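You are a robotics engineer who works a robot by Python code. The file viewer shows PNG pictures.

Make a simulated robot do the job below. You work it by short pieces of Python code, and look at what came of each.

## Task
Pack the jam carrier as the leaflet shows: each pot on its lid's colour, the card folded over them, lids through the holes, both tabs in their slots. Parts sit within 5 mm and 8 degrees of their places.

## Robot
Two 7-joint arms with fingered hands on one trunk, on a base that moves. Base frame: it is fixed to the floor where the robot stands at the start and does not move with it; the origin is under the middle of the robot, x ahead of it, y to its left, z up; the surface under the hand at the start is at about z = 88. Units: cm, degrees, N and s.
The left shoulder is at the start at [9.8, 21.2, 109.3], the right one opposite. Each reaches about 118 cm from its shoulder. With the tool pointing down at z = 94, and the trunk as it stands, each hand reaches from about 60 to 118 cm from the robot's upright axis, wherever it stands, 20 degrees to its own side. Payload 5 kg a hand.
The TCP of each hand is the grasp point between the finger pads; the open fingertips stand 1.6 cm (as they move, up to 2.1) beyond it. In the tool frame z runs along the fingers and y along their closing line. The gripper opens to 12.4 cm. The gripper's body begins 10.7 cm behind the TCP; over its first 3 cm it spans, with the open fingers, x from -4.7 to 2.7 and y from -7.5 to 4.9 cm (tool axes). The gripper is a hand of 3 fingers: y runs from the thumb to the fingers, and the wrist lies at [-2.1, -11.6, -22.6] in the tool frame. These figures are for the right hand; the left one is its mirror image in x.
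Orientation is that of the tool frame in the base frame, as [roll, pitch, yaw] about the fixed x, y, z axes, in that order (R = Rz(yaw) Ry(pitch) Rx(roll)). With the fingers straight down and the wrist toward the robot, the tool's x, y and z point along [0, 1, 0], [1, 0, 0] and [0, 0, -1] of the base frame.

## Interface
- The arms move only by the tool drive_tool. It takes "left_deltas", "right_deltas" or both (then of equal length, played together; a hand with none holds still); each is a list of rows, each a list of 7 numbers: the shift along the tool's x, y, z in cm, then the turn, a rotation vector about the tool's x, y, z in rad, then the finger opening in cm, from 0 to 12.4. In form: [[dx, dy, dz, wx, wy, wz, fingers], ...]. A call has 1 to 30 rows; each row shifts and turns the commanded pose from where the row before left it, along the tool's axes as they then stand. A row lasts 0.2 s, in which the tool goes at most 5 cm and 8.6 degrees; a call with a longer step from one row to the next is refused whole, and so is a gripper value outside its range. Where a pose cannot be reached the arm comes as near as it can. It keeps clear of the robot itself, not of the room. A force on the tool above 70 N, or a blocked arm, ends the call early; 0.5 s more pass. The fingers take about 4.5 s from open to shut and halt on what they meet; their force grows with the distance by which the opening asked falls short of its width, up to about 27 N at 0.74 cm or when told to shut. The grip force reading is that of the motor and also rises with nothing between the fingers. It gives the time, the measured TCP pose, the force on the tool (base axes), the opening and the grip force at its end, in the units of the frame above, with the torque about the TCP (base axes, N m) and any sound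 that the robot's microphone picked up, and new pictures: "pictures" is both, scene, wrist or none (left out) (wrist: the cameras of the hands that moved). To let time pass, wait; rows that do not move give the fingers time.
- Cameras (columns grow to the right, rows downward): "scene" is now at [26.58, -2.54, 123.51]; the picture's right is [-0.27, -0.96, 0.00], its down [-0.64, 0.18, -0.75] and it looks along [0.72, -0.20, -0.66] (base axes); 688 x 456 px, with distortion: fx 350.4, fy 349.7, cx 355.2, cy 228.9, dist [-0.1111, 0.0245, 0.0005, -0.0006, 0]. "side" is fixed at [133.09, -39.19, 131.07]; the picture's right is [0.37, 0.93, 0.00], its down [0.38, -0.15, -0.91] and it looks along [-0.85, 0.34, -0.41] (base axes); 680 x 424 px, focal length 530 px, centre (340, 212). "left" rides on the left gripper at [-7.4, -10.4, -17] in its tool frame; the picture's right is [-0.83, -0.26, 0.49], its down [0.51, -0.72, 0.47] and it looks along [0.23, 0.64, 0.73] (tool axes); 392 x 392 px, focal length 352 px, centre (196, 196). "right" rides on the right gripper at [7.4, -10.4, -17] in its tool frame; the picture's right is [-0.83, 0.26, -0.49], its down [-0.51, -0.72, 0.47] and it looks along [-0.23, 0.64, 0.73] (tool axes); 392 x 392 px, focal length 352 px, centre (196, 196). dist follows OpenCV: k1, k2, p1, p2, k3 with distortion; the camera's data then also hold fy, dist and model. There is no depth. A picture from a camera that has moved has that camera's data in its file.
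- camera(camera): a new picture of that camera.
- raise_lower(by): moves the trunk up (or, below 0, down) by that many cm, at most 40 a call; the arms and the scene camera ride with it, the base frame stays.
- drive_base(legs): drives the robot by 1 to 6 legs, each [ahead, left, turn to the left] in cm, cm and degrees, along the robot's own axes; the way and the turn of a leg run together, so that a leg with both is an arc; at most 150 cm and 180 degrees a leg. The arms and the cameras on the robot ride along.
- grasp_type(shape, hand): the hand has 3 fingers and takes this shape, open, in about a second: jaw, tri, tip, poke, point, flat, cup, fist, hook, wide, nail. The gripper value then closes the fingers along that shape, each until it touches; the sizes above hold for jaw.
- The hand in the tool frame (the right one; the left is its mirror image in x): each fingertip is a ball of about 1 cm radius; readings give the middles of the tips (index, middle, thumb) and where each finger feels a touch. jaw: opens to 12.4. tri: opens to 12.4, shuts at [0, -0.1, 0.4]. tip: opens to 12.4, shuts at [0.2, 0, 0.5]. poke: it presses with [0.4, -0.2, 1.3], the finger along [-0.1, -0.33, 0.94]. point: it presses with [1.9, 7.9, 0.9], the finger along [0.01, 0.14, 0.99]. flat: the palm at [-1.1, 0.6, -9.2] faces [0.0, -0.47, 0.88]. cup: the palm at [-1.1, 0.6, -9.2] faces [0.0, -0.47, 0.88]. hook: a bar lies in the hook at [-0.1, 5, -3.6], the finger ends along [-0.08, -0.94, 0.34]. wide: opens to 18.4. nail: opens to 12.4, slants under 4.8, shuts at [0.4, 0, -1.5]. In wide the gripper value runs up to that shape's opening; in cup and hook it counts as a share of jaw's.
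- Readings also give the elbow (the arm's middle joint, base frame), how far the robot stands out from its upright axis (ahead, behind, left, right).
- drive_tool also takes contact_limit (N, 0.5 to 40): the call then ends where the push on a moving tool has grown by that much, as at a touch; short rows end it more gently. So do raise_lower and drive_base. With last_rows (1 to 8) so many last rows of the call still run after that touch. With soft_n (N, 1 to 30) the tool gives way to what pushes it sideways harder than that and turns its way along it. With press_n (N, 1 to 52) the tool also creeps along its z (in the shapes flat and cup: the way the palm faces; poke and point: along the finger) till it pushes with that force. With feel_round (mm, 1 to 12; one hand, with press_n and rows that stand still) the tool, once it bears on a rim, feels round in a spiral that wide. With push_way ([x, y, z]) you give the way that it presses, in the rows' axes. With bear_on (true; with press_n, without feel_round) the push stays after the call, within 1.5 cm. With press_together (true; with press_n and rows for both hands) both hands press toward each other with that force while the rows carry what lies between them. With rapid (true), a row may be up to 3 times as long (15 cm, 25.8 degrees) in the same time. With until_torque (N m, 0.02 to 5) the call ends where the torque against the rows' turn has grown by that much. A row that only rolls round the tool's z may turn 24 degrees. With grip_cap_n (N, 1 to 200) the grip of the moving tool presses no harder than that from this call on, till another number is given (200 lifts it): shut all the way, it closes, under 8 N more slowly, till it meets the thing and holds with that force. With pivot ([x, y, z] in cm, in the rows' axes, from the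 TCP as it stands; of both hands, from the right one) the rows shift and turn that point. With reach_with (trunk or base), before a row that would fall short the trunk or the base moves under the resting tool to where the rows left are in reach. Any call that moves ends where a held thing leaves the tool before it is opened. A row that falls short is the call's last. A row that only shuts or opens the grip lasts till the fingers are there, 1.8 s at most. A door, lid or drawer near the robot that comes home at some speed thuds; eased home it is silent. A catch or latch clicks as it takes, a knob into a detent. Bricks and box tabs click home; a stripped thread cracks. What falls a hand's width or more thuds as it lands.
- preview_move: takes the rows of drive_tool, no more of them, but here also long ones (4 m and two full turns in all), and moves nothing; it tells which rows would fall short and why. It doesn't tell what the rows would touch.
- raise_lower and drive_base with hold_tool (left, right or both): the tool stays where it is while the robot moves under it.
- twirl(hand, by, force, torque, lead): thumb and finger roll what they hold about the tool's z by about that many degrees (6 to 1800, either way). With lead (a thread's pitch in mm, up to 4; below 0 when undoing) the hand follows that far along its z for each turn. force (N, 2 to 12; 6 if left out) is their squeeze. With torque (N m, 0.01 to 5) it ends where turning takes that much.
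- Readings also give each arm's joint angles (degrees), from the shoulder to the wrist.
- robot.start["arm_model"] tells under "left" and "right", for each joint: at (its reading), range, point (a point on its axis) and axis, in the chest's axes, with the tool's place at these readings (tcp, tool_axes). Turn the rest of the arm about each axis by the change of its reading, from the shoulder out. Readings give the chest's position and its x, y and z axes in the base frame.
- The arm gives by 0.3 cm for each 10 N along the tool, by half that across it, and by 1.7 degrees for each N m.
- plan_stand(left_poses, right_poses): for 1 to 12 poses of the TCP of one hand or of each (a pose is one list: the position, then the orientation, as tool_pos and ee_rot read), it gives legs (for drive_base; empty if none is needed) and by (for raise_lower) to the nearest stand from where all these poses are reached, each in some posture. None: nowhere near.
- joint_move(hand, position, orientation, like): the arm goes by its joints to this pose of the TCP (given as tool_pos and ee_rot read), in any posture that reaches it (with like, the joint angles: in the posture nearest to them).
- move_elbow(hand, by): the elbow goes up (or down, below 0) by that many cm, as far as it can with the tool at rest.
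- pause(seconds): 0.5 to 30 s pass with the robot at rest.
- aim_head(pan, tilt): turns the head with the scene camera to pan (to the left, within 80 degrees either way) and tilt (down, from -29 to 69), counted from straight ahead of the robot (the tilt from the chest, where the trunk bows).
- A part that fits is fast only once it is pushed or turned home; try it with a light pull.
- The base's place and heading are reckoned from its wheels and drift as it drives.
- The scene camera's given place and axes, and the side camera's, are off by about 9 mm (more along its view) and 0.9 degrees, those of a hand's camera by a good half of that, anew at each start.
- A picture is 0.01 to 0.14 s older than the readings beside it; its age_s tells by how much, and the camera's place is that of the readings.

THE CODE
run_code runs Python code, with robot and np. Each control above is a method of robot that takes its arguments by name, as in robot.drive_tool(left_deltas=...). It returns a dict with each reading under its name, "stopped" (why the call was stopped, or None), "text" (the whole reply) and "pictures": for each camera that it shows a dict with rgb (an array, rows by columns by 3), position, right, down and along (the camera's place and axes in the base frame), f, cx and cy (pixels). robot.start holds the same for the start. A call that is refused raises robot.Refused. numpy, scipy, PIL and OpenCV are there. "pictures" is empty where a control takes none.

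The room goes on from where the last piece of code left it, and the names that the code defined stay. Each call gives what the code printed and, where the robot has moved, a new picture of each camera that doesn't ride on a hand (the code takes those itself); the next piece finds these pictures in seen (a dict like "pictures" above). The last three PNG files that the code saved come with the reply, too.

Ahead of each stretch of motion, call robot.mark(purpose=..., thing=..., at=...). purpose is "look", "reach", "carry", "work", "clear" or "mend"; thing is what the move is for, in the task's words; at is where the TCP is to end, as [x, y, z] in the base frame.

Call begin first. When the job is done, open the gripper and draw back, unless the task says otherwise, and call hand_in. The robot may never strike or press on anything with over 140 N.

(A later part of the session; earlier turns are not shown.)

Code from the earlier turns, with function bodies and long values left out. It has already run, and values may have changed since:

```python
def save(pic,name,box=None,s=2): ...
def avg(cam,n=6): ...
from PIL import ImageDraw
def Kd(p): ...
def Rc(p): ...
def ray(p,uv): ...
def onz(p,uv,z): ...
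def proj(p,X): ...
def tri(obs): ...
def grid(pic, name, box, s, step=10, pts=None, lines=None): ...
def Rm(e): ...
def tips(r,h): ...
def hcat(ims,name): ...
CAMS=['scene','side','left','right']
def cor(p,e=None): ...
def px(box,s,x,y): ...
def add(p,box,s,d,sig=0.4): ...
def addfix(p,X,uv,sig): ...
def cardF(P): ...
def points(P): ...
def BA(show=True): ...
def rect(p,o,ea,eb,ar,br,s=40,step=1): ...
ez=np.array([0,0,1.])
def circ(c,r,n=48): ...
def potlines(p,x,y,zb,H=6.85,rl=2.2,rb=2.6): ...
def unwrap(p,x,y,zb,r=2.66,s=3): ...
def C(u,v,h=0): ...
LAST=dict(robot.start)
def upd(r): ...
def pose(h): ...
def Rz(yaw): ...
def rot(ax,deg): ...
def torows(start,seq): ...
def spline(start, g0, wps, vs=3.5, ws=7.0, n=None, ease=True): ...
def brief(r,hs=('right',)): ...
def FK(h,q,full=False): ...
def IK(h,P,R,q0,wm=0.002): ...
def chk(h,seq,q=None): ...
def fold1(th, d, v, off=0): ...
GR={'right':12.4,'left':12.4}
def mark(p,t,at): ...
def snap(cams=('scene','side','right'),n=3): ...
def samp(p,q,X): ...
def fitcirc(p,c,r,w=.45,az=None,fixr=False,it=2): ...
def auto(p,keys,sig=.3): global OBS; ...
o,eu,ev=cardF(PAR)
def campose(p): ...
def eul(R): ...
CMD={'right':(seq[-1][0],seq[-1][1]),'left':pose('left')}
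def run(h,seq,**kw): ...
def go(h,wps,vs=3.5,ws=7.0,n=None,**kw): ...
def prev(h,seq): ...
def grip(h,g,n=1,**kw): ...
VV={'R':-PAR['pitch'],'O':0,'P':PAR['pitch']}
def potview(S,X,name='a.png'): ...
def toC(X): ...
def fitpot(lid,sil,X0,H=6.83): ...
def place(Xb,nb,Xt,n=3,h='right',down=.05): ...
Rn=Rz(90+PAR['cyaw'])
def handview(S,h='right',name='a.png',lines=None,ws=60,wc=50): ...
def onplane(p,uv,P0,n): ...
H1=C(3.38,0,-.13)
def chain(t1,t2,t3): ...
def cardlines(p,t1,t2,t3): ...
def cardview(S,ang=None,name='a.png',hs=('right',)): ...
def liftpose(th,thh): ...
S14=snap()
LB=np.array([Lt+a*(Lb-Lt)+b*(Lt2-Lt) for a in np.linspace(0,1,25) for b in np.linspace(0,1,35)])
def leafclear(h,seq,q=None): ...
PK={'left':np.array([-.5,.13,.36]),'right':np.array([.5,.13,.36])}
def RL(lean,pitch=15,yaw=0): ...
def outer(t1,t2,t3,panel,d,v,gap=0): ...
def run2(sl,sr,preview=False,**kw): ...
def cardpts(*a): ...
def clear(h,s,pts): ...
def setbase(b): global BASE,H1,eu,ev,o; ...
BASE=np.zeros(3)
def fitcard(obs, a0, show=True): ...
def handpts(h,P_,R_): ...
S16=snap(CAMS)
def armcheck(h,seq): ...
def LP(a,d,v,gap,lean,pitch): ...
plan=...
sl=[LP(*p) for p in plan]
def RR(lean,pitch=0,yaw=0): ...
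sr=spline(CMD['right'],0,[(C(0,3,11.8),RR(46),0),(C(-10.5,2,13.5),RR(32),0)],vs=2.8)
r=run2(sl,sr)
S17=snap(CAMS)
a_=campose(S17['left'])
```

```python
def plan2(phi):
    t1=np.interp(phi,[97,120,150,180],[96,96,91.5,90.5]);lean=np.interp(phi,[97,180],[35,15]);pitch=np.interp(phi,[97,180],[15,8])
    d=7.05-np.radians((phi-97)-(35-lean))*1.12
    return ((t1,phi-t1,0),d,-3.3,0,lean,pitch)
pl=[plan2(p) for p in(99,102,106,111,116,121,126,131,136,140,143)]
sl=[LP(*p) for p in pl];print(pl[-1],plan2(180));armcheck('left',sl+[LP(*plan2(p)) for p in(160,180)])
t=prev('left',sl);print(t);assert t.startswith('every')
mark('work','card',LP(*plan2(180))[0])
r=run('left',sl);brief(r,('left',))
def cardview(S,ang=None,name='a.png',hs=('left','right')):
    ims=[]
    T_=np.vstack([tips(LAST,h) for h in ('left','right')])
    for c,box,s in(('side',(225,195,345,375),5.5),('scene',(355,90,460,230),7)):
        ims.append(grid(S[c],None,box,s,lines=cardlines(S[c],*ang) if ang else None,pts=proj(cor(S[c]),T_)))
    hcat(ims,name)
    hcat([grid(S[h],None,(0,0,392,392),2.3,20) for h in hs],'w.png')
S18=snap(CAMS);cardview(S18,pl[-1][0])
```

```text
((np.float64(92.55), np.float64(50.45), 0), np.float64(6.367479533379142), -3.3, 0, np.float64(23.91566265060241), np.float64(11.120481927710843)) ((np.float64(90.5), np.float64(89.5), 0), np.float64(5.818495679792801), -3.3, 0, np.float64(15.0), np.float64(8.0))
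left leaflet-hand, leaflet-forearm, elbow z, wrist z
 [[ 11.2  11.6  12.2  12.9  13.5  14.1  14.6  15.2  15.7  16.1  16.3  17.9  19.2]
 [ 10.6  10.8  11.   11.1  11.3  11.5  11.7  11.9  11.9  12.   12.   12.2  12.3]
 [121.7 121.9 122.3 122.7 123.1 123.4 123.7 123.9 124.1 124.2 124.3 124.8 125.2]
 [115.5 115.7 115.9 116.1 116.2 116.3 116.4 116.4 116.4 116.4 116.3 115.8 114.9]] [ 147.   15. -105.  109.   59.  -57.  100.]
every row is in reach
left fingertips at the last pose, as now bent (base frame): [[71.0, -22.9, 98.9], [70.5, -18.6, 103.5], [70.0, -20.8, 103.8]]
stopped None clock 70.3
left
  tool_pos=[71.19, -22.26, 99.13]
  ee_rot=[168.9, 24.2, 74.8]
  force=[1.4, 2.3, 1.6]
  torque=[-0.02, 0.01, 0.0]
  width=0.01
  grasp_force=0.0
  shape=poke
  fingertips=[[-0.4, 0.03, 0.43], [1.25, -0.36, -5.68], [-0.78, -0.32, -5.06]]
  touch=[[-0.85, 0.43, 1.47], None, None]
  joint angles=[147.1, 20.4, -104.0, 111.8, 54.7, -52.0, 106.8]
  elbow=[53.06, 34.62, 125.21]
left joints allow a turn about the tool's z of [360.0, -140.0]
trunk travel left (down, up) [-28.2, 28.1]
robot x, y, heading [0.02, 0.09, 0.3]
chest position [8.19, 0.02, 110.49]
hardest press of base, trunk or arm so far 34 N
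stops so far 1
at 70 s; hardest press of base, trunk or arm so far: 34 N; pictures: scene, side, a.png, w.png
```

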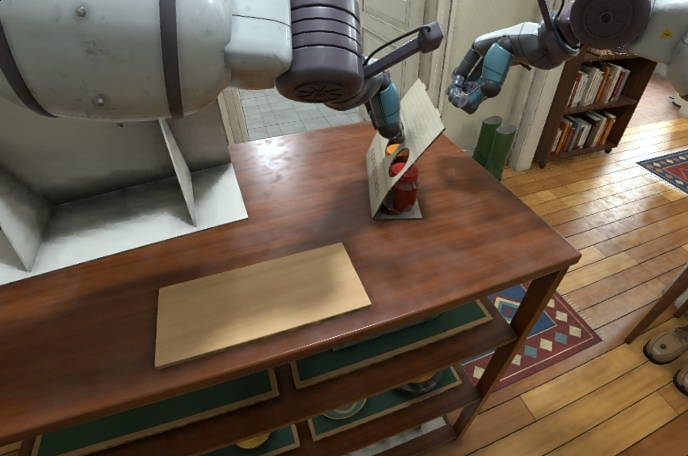

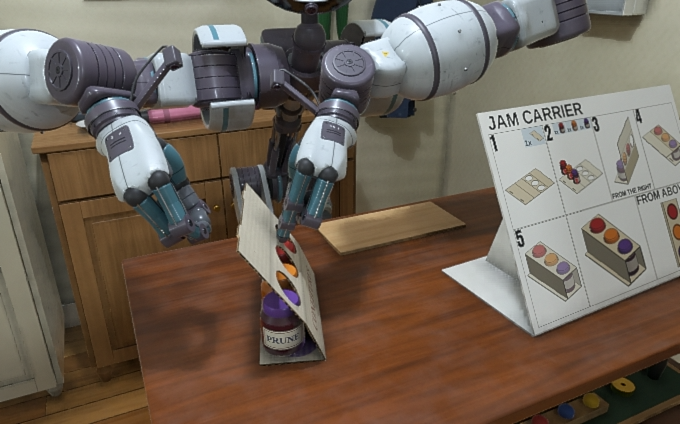

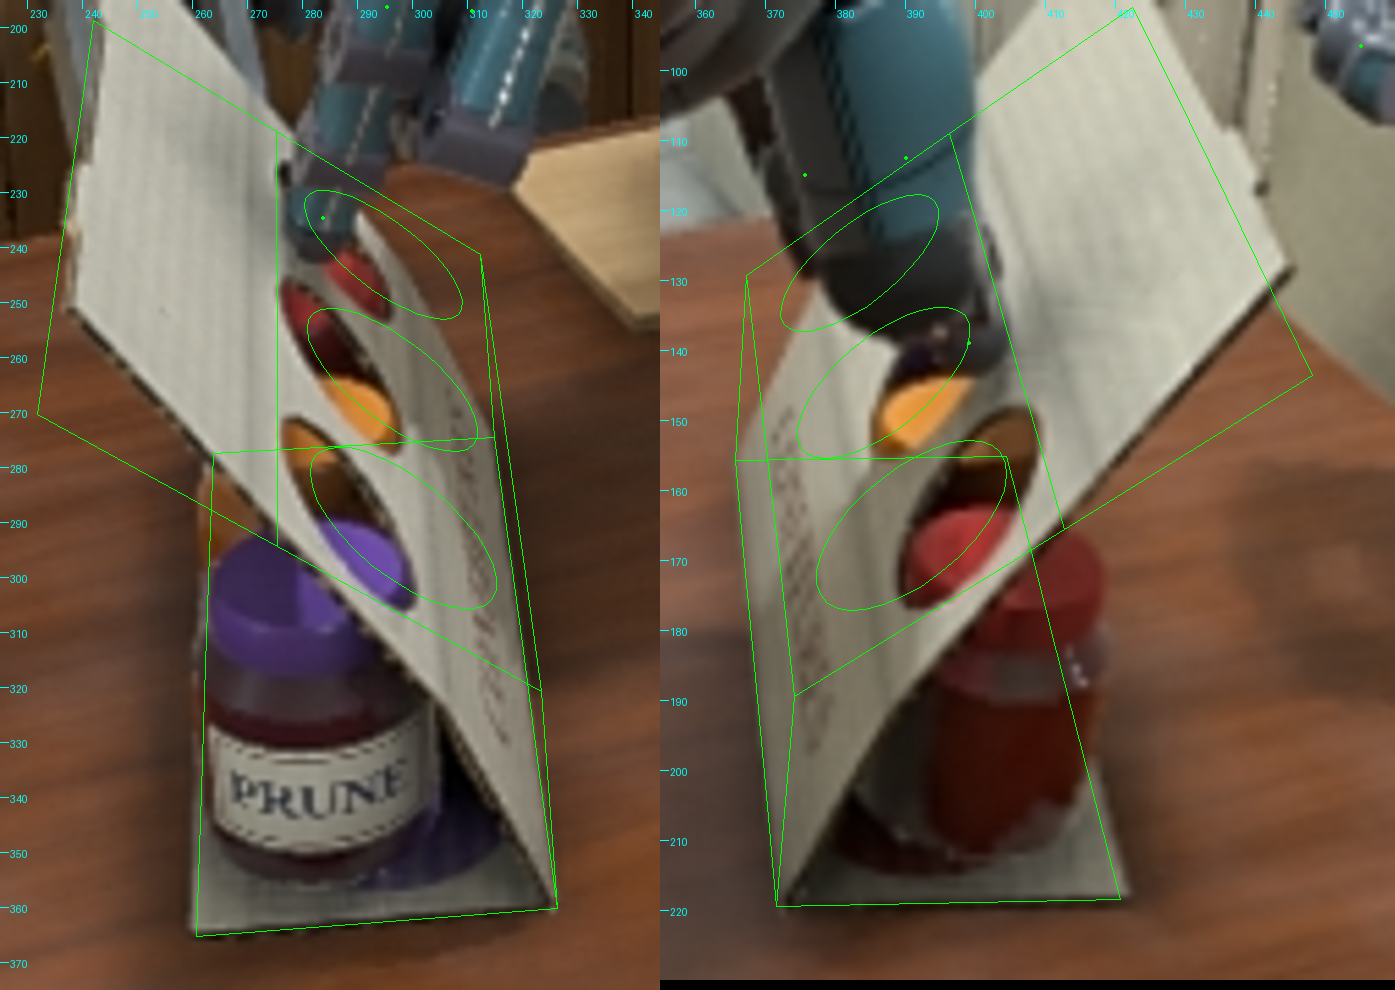

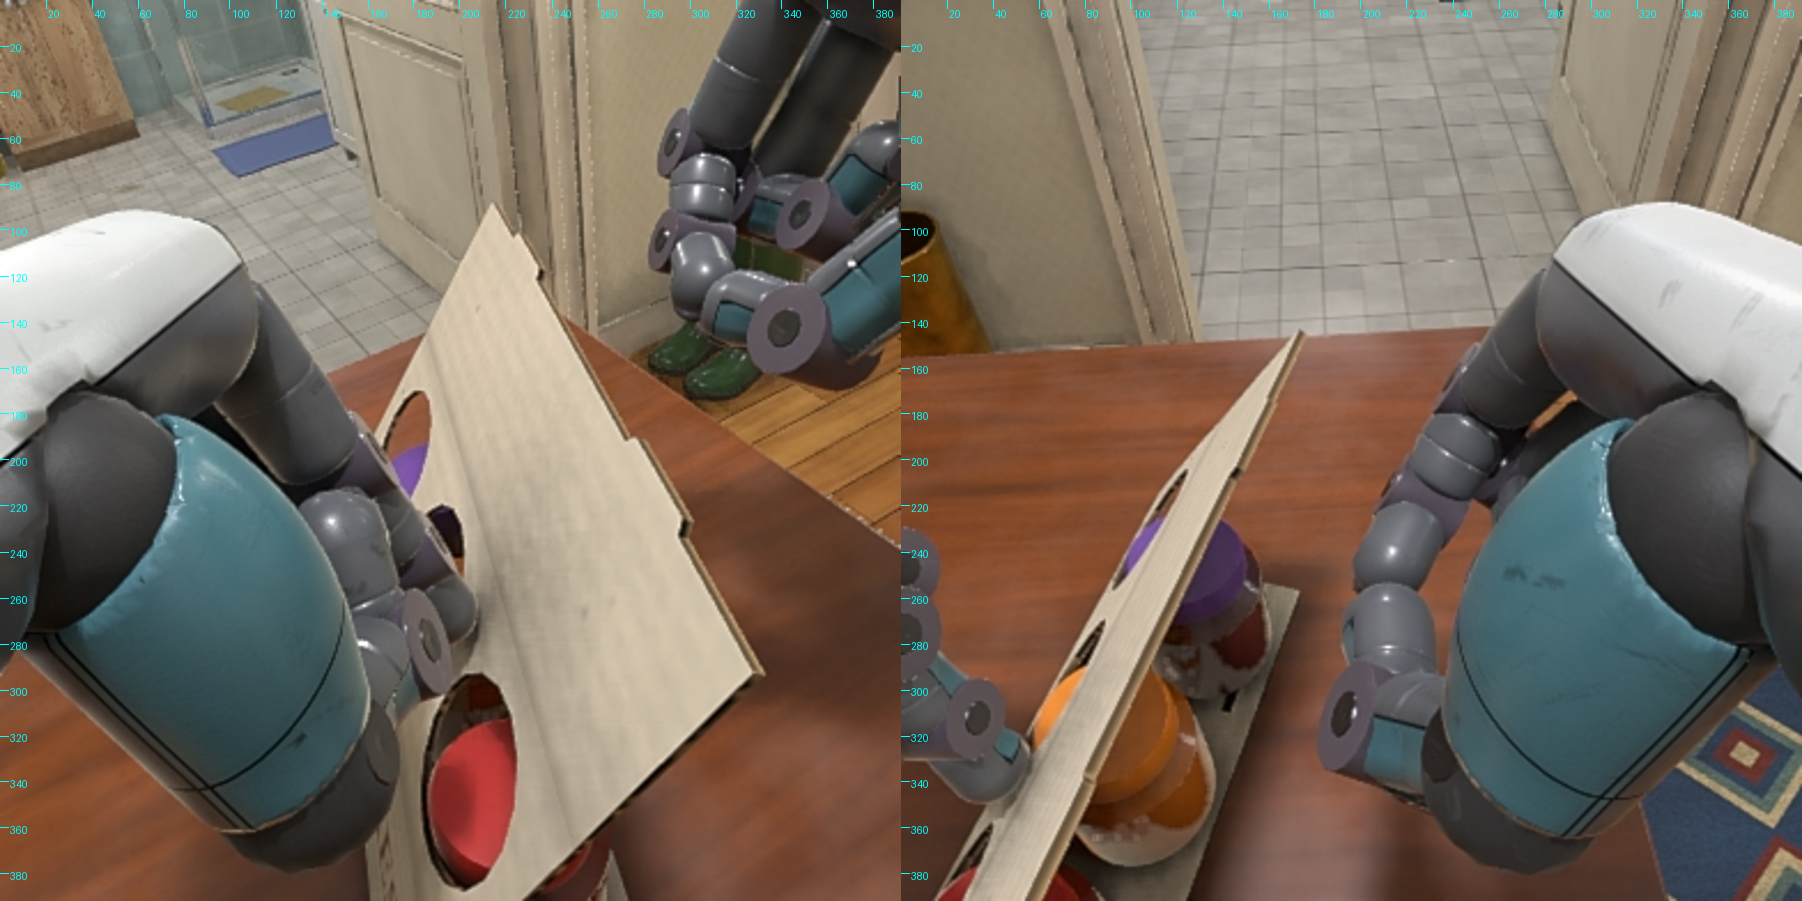

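```python
r=upd(robot.pause(seconds=2));F=np.array(r['left_mean force']);print(F,F@eu,F@ev,r['right_mean force'],r['left_touch'],r['left_tool_pos'])
S19=snap(CAMS,4)
grid(S19['side'],'a.png',(225,175,345,375),6)
grid(S19['scene'],'b.png',(355,70,460,230),7)
grid(S19['right'],'c.png',(0,130,220,392),4.5);
```

```text
[0.85 1.74 1.6 ] 1.9037979883611553 0.3544759787517604 [0.11, -0.06, 0.17] [[-0.85, 0.56, 1.38], None, None] [71.02, -22.35, 99.09]
at 72 s; hardest press of base, trunk or arm so far: 34 N; pictures: scene, side, a.png, b.png, c.png
```

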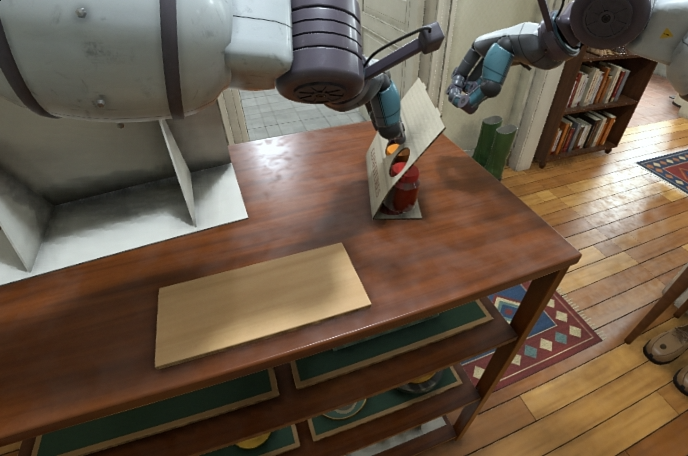

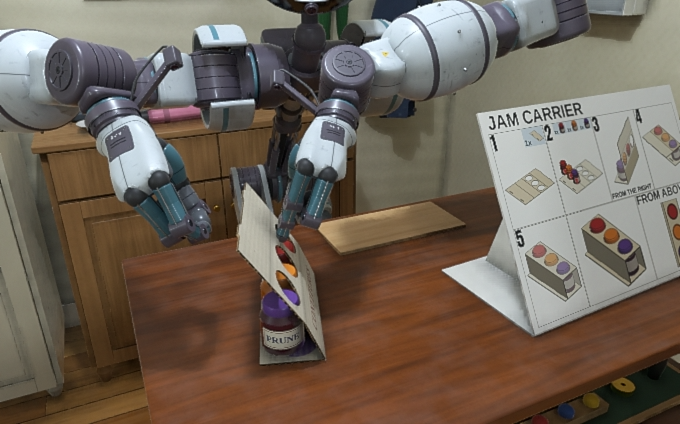

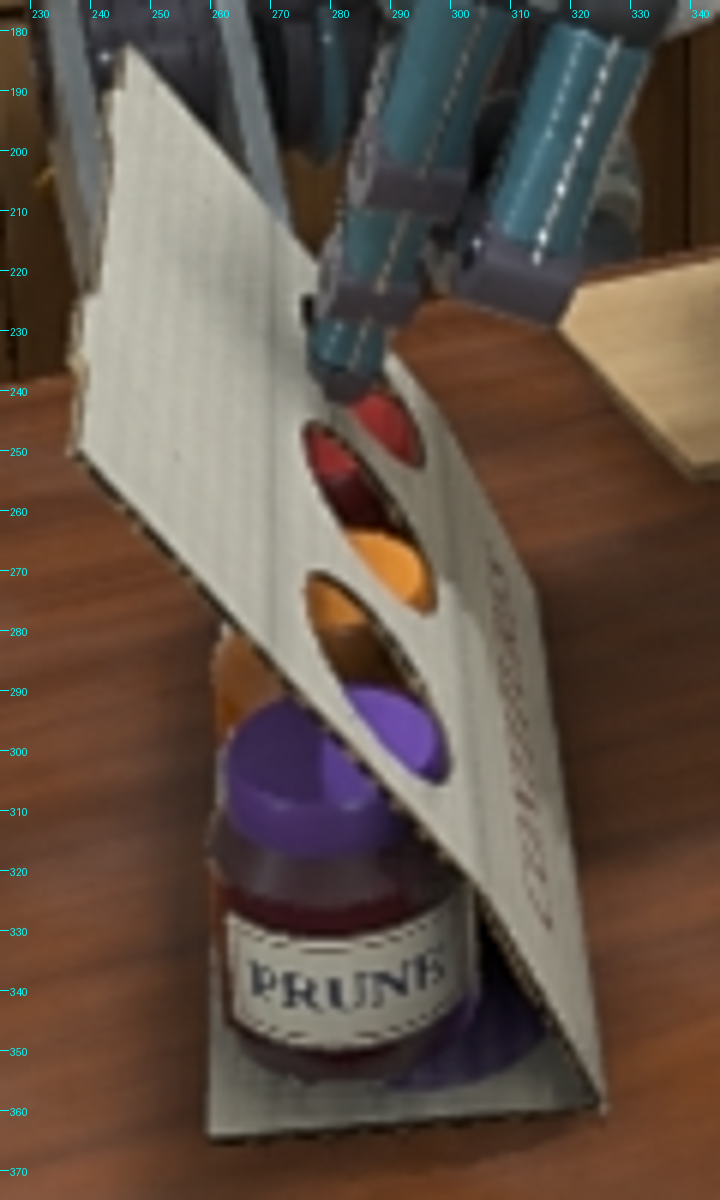

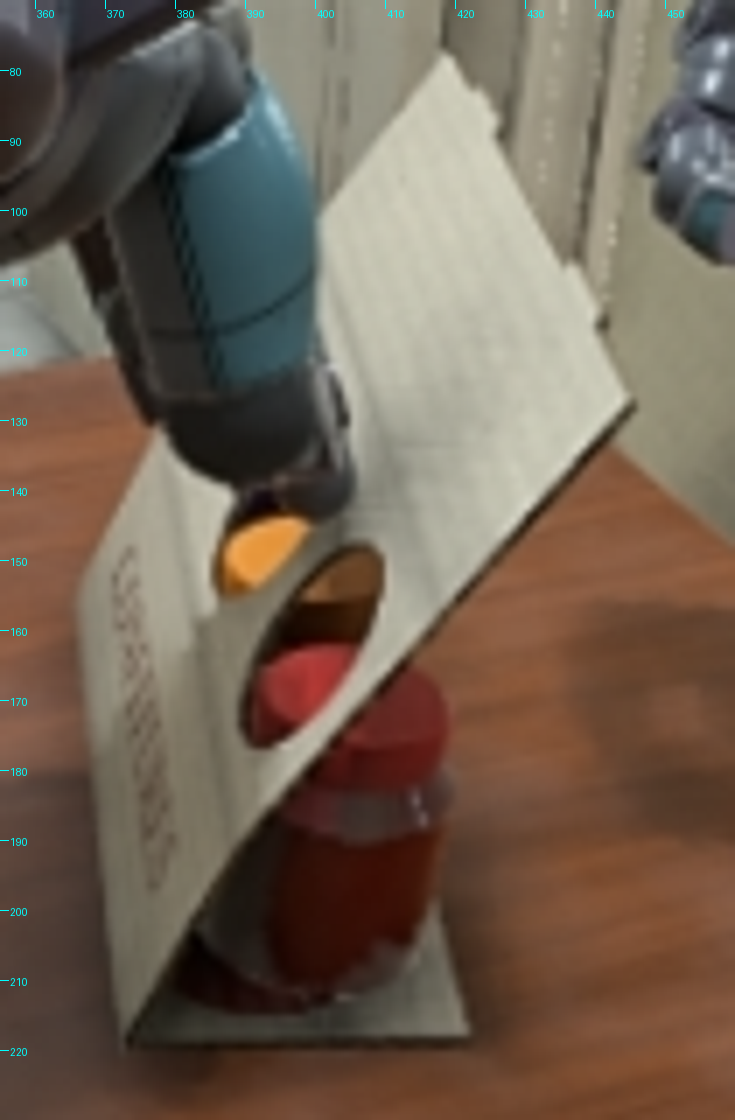

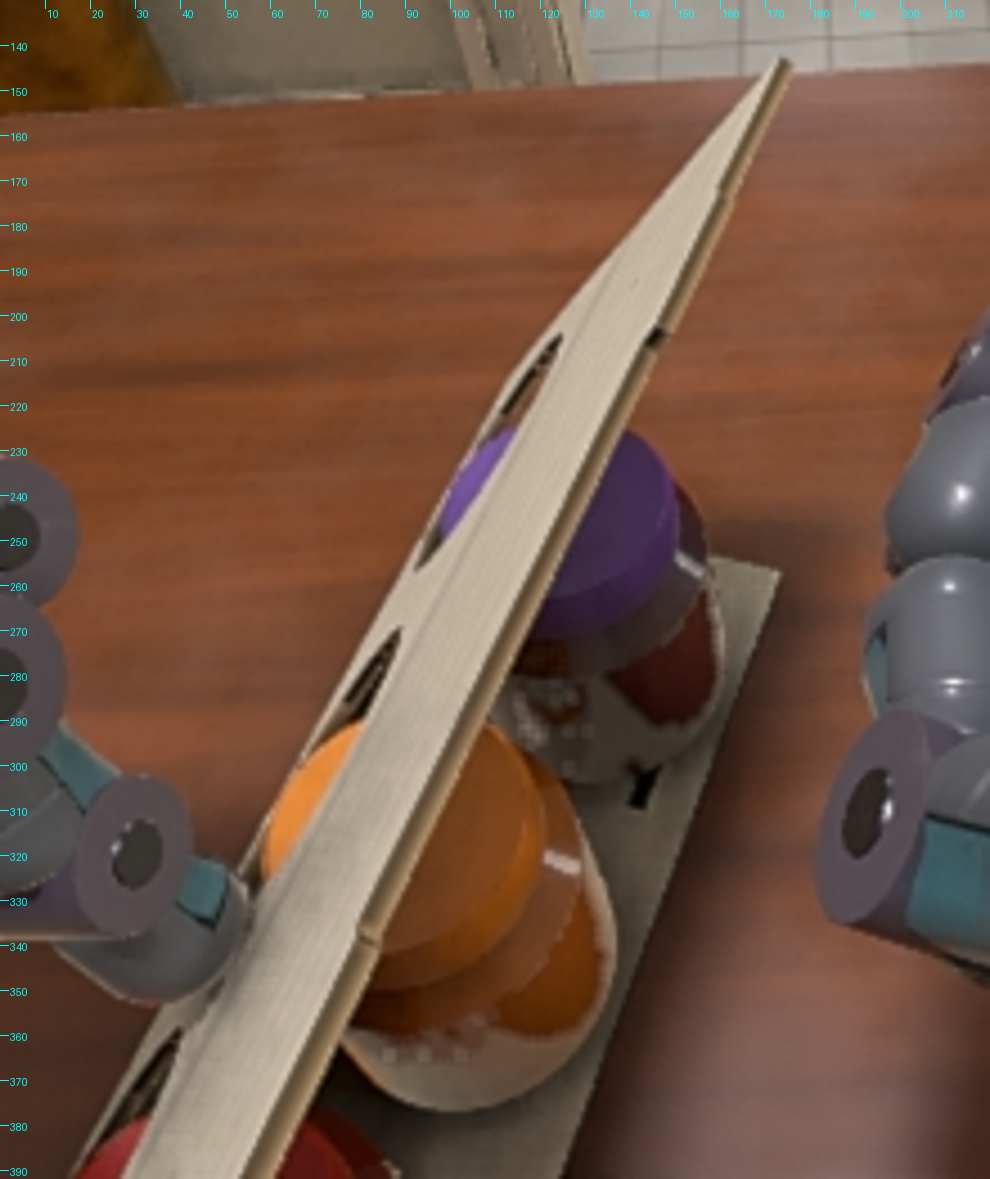

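```python
bS=(S19['side'],(225,175),6);bC=(S19['scene'],(355,70),7);bR=(S19['right'],(0,130),4.5)
ang=fitcard([bS+({(0,1):(208,1137),(1,1):(606,1110),(2,1):(478,888),(4,-1):(126,42),(4,1):(74,452)},),
 bC+({(0,-1):(471,1036),(1,-1):(126,1046),(2,-1):(240,850),(4,1):(446,50),(4,-1):(634,400)},)],np.array([115.,16,0]))
Xp,n_=fitpot([bS+([(228,765),(255,712),(360,686),(420,712),(440,750),(290,808)],),bR+([(630,430),(662,470),(660,530),(600,585),(560,597),(490,440),(445,505)],)],[bS+([(208,870),(214,950),(221,1010),(476,930),(480,990)],),bR+([(708,545),(718,600)],)],C(-1.9,6.6),H=6.75)
for p,k in((S19['right'],'O'),(S19['right'],'P'),(S19['scene'],'R'),(S19['side'],'P')):
    f_=fitcirc(p,C(-1.9,VV[k],6.75),2.12,w=.3);print(p['name'],k,toC(f_[0]),f_[1:3])
print('touch',toC(pose('left')[0]+pose('left')[1]@np.array(LAST['left_touch'][0])),[toC(x) for x in chain(*ang)[0]])
def allview(S,ang,pots,name='a.png'):
    ims=[]
    for c,box,s in(('side',(225,195,345,375),5),('scene',(355,90,460,230),6),('right',(0,130,220,392),2.8)):
        ims.append(grid(S[c],None,box,s,lines=cardlines(S[c],*ang)+sum([potlines(S[c],*X,H=6.75,rl=2.15,rb=2.66) for X in pots],[])))
    hcat(ims,name)
allview(S19,ang,[C(-1.9,VV[k]) for k in 'ROP'])
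```

```text
base [-0.29 -0.1   0.37] angles [112.84  10.9   -0.02] res [-0.3 -0.2 -0.9 -0.2  0.6  1.8  0.1  0.8  0.8 -0.1  0.2  0.1  0.2  0.5 -0.   0.7  0.3  0.7 -0.2  0.4]
top [-1.67  6.59  6.68] bottom [-1.63  6.36 -0.06] tilt 1.9251781595048785 r [2.16 2.73] rms 0.03345561892513636
right O [-1.66 -0.08  6.75] (np.float64(2.1404164304054127), 0.5753424657534246)
right P [-1.64  6.56  6.75] (np.float64(2.1811992112863736), 0.4657534246575342)
scene R [-1.74 -6.25  6.75] (np.float64(2.12744683150279), 0.4931506849315068)
side P [-1.68  6.57  6.75] (np.float64(2.1177285041733187), 0.5068493150684932)
touch [-1.78 -2.76  9.96] [array([ 3.38,  0.  , -0.13]), array([ 1.09, -0.  ,  5.31]), array([-2.69, -0.  , 10.96]), array([-5.9 ,  0.  , 15.77])]
at 72 s; hardest press of base, trunk or arm so far: 34 N; pictures: a.png
```

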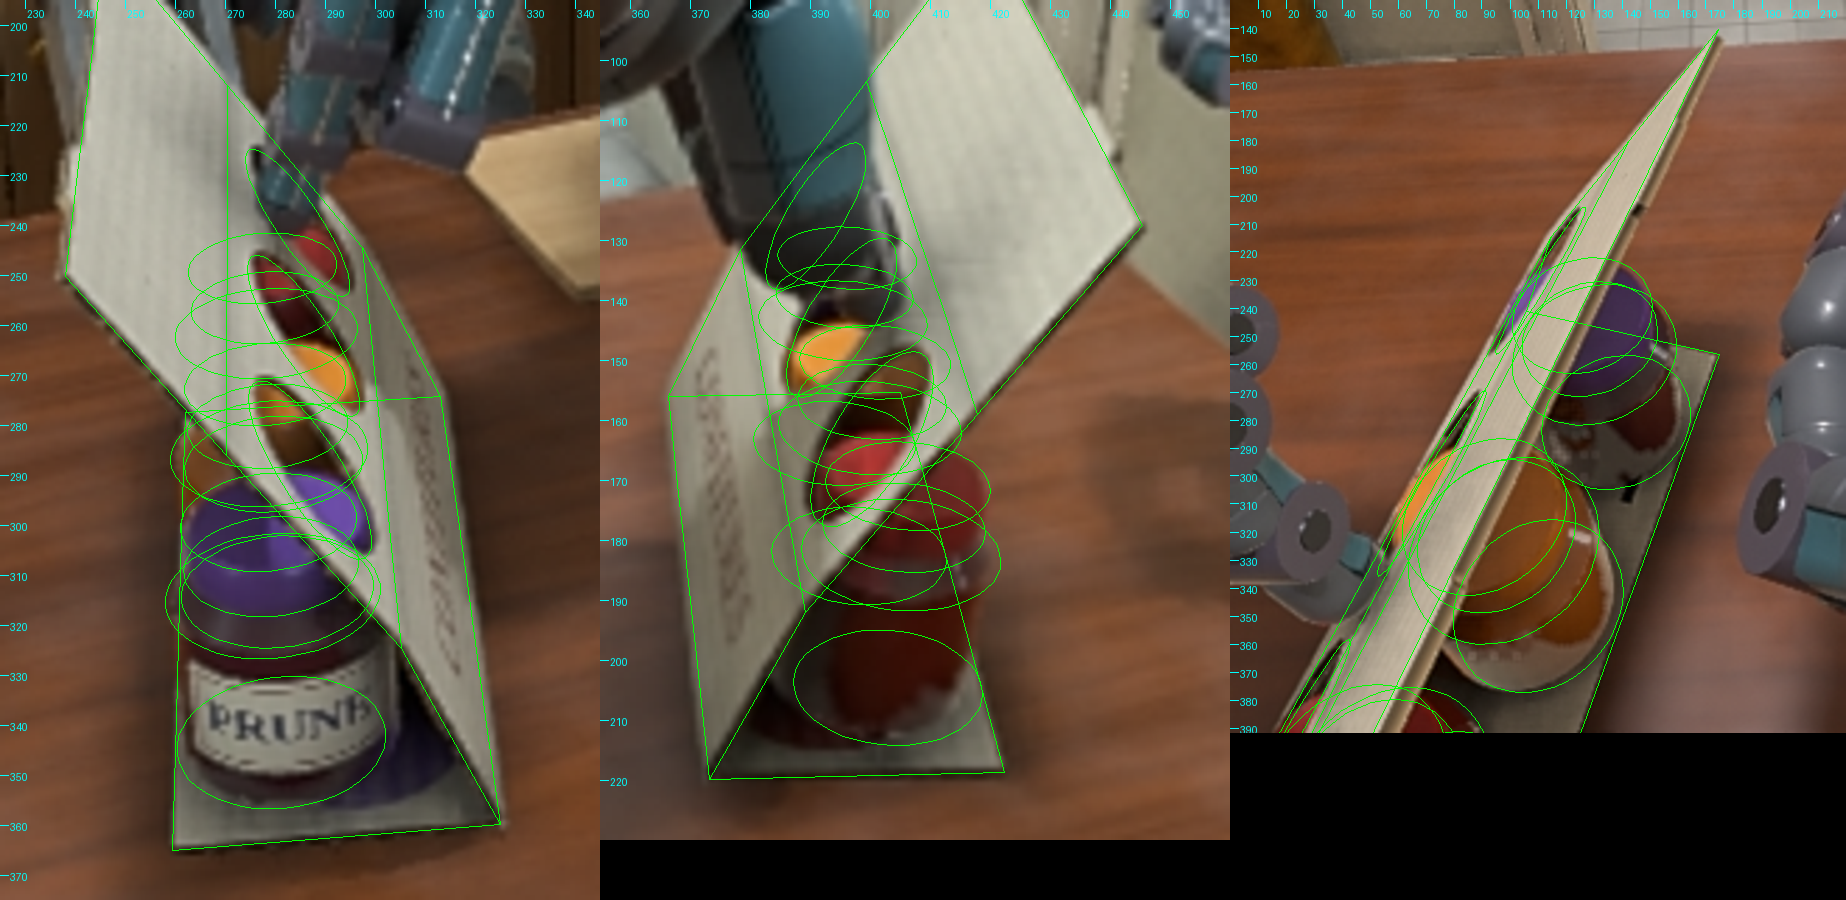

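```python
A0=np.array([112.8,10.9,0])
pl=[((111,9,0),5.8,-3.3,.2,24.5,11.5),((108,7,0),6.4,-3.3,.4,26,12),((105,5,0),7.6,-3.3,.4,28,13),((103,4,0),9.2,-3.3,.3,30,14),((102,3,0),10.7,-3.3,.1,31.5,15),((102,3,0),11.5,-3.3,0,32,15)]
sl=[LP(*p) for p in pl];armcheck('left',sl)
t=prev('left',sl);print(t);assert t.startswith('every')
mark('mend','card',sl[-1][0])
r=run('left',sl);brief(r,('left',))
r=upd(robot.grasp_type(shape='poke',hand='right'));GR['right']=0;print(r['right_fingertips'],r.get('left_touch'),r['left_force'])
S20=snap(CAMS)
def cardview(S,ang=None,name='a.png',hs=('left','right'),sb=((225,150,385,375),4.5),cb=((330,50,460,230),5.6)):
    ims=[]
    T_=np.vstack([tips(LAST,h)[:1] for h in ('left','right')])
    for c,(box,s) in(('side',sb),('scene',cb)):
        ims.append(grid(S[c],None,box,s,lines=cardlines(S[c],*ang) if ang is not None else None,pts=proj(cor(S[c]),T_)))
    hcat(ims,name)
    hcat([grid(S[h],None,(0,0,392,392),2.3,20) for h in hs],'w.png')
    return (S['side'],sb[0][:2],sb[1]),(S['scene'],(cb[0][0]-ims[0].width/cb[1],cb[0][1]),cb[1])
bS,bC=cardview(S20)
```

```text
left leaflet-hand, leaflet-forearm, elbow z, wrist z
 [[ 15.8  14.9  14.2  13.7  13.6  13.8]
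 [ 12.2  12.   12.   12.3  12.7  12.9]
 [125.1 124.8 124.6 124.5 124.5 124.7]
 [116.6 117.1 117.7 118.7 119.6 120.2]] [147.  25. -99. 114.  52. -51. 111.]
every row is in reach
left fingertips at the last pose, as now bent (base frame): [[71.3, -21.7, 105.4], [70.5, -16.7, 109.4], [70.0, -18.8, 109.9]]
stopped None clock 74.0
left
  tool_pos=[71.27, -21.17, 105.58]
  ee_rot=[164.8, 31.9, 74.6]
  force=[-0.2, 0.1, 0.4]
  torque=[0.02, -0.02, 0.01]
  width=0.01
  grasp_force=0.1
  shape=poke
  fingertips=[[-0.49, 0.13, 0.39], [1.25, -0.36, -5.68], [-0.78, -0.44, -5.05]]
  joint angles=[147.9, 25.2, -100.1, 114.3, 52.4, -50.3, 111.7]
  elbow=[51.46, 38.53, 125.75]
left joints allow a turn about the tool's z of [360.0, -140.0]
trunk travel left (down, up) [-28.2, 28.1]
robot x, y, heading [0.02, 0.09, 0.3]
chest position [8.2, -0.03, 110.51]
hardest press of base, trunk or arm so far 34 N
stops so far 1
[[0.4, 0.82, 0.55], [-1.28, -0.39, -4.99], [1.63, -0.29, -4.41]] None [0.2, 0.5, -0.5]
at 76 s; hardest press of base, trunk or arm so far: 34 N; pictures: scene, side, a.png, w.png
```

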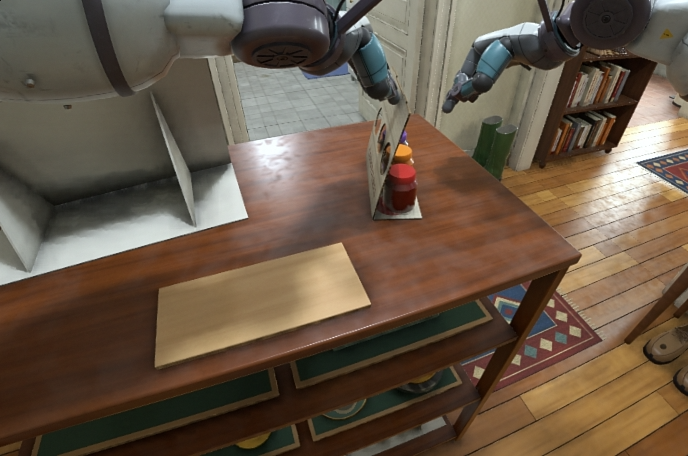

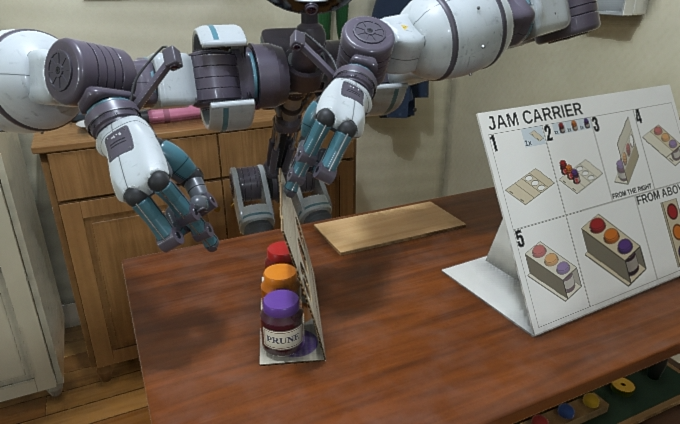

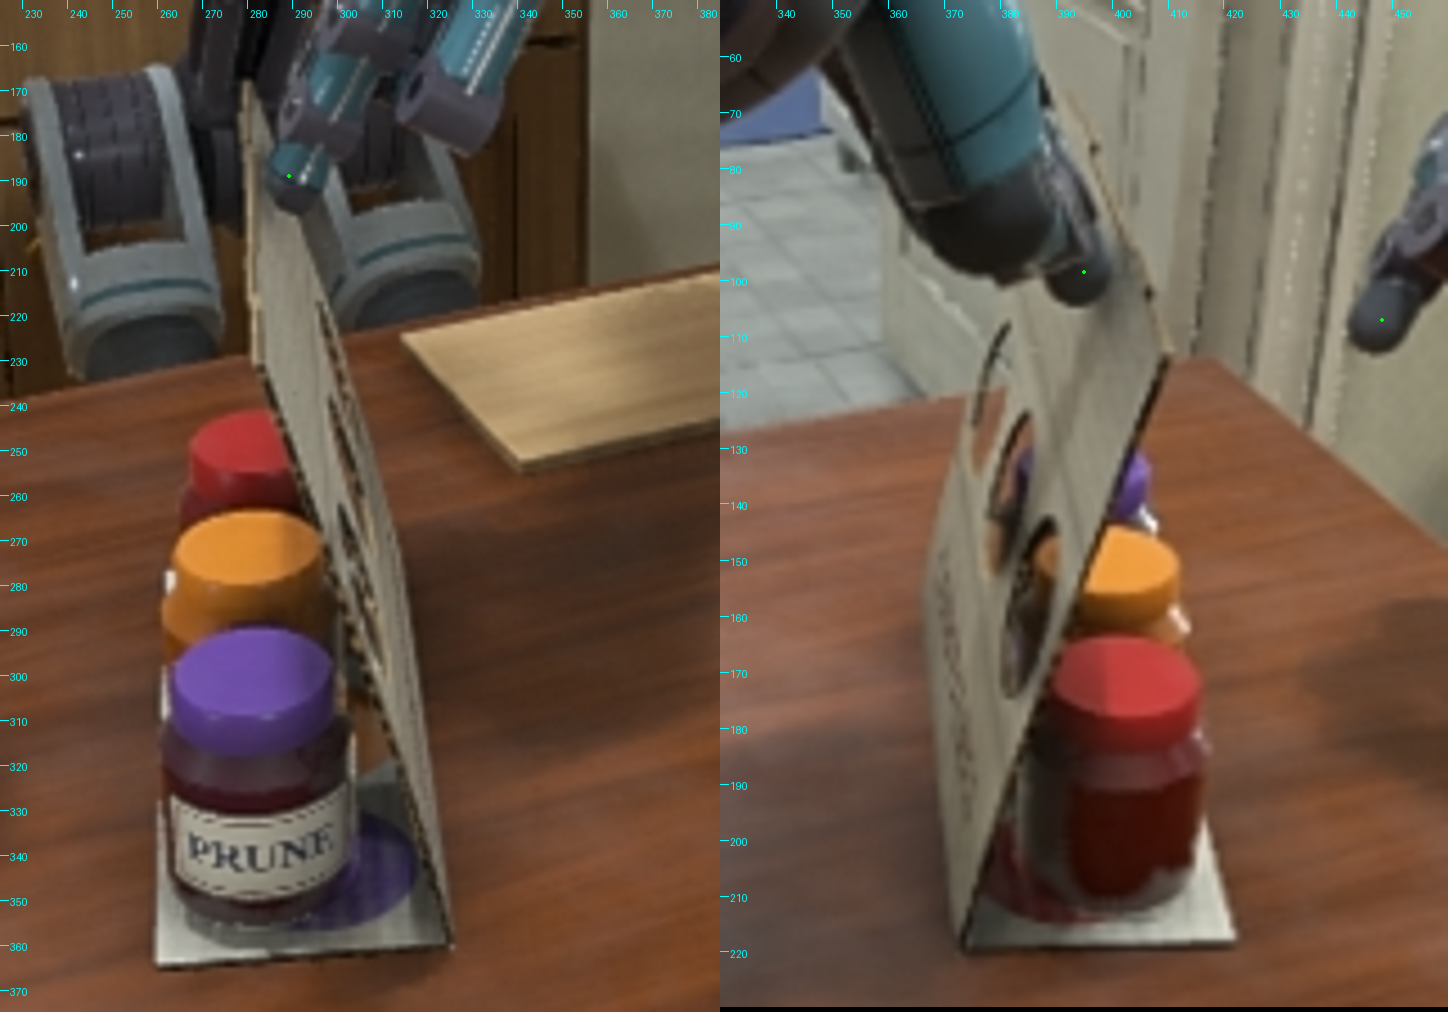

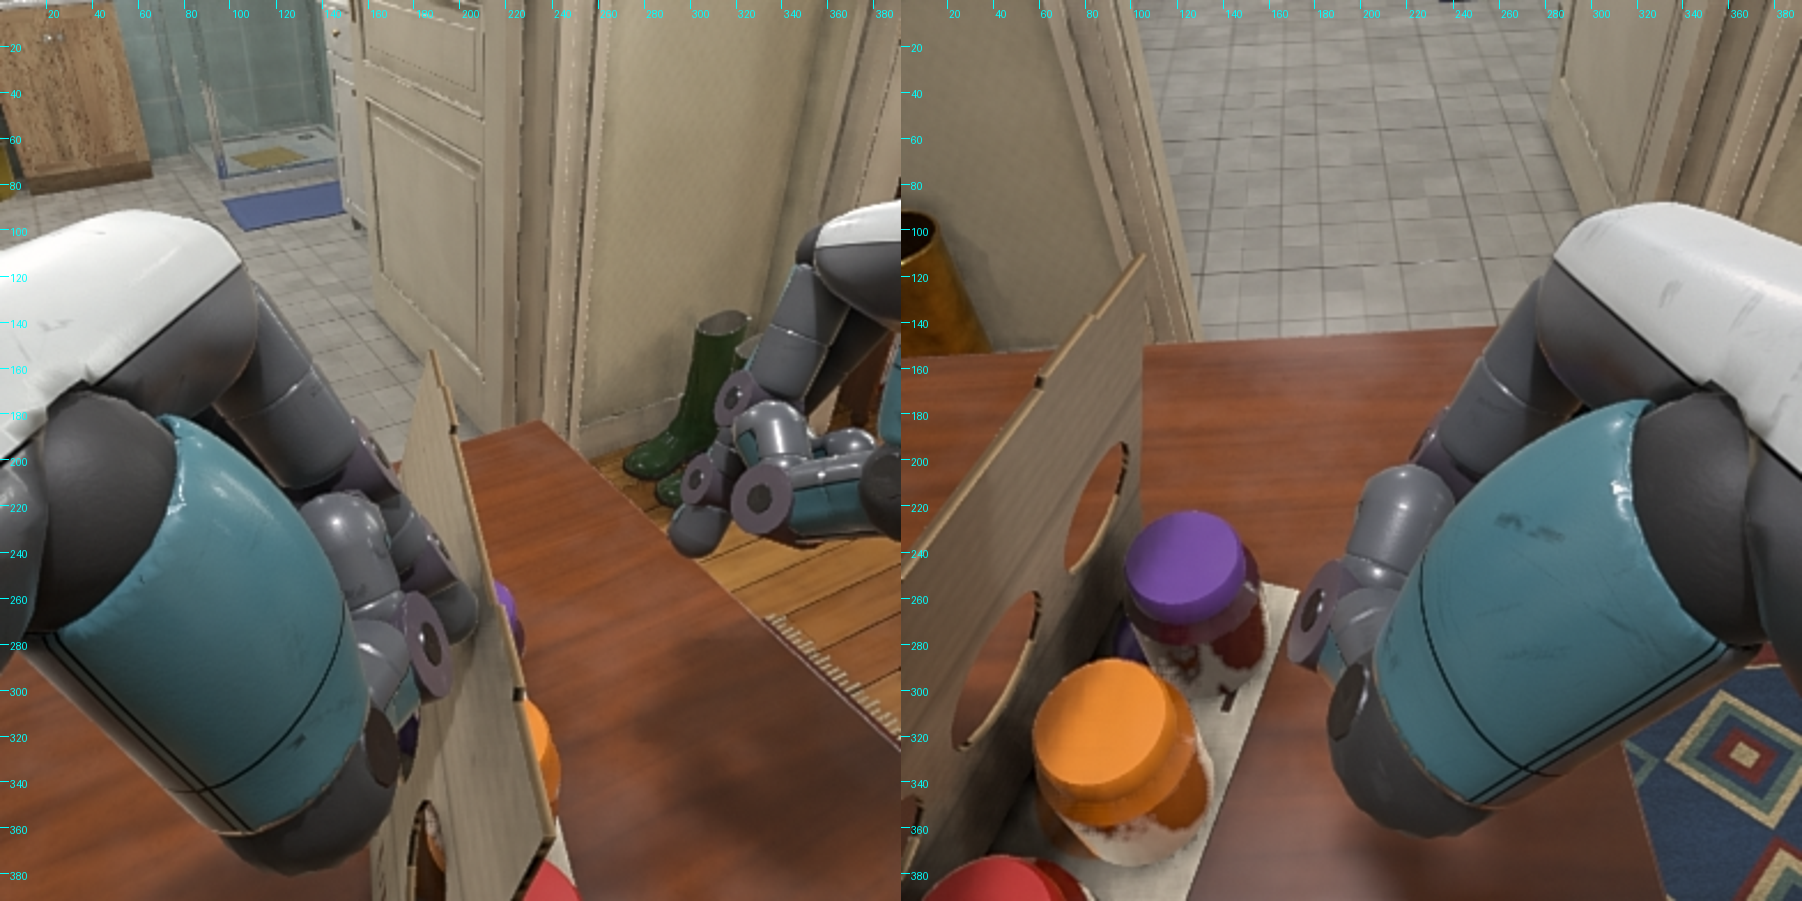

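```python
def profile(p,v,ur=(-12,14),hr=(-2,21),s=36,ang=None):
    im,arr,a,b=rect(p,C(0,v,0),eu,-ez,ur,(-hr[1],-hr[0]),s)
    if ang is not None:
        d=ImageDraw.Draw(im);Pn=[toC(x) for x in [H1-8*eu]+chain(*ang)[0]]
        for x in Pn:
            X,Y=(x[0]-ur[0])*s,(hr[1]-x[2])*s;d.ellipse([X-2,Y-2,X+2,Y+2],fill=(0,255,0))
        d.line([((x[0]-ur[0])*s,(hr[1]-x[2])*s) for x in Pn],fill=(0,255,0))
    return im
ang=fitcard([bS+({(0,1):(156,963),(1,1):(453,946),(2,1):(375,738),(4,-1):(250,83),(4,1):(258,363)},),
 bC+({(0,-1):(1237,939),(1,-1):(963,947),(4,-1):(1169,354)},)],np.array([102.,3,0]))
b20=BASE.copy()
i1=[profile(S20['side'],10.2,(-6,6),ang=(102,3.5,0)),profile(S20['scene'],-10.2,(-6,6),ang=(102,3.5,0))]
i2=[profile(S19['side'],10.2,(-8,6),ang=A0),profile(S19['scene'],-10.2,(-8,6),ang=A0)]
setbase([-.08,-.03,0]);i1+=[profile(S17['side'],10.2,(-6,6),ang=(96.5,0,0)),profile(S17['scene'],-10.2,(-6,6),ang=(96.5,0,0))]
i2+=[profile(S14['side'],10.2,(1,19),ang=(40,0,0))]
setbase(b20);hcat(i1,'a.png');hcat(i2,'b.png')
print(clear('left',CMD['left'],cardpts(*ang))[:2])
```

```text
base [-0.32 -0.37  0.25] angles [105.54   2.49 -11.78] res [-0.7 -1.2 -1.1 -1.7  2.2  7.3 -0.5 -0.9  0.2 -0.4  0.4  1.5 -0.1  1.9 -0.1  1.3]
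[0.15 1.14]
at 76 s; hardest press of base, trunk or arm so far: 34 N; pictures: a.png, b.png
```

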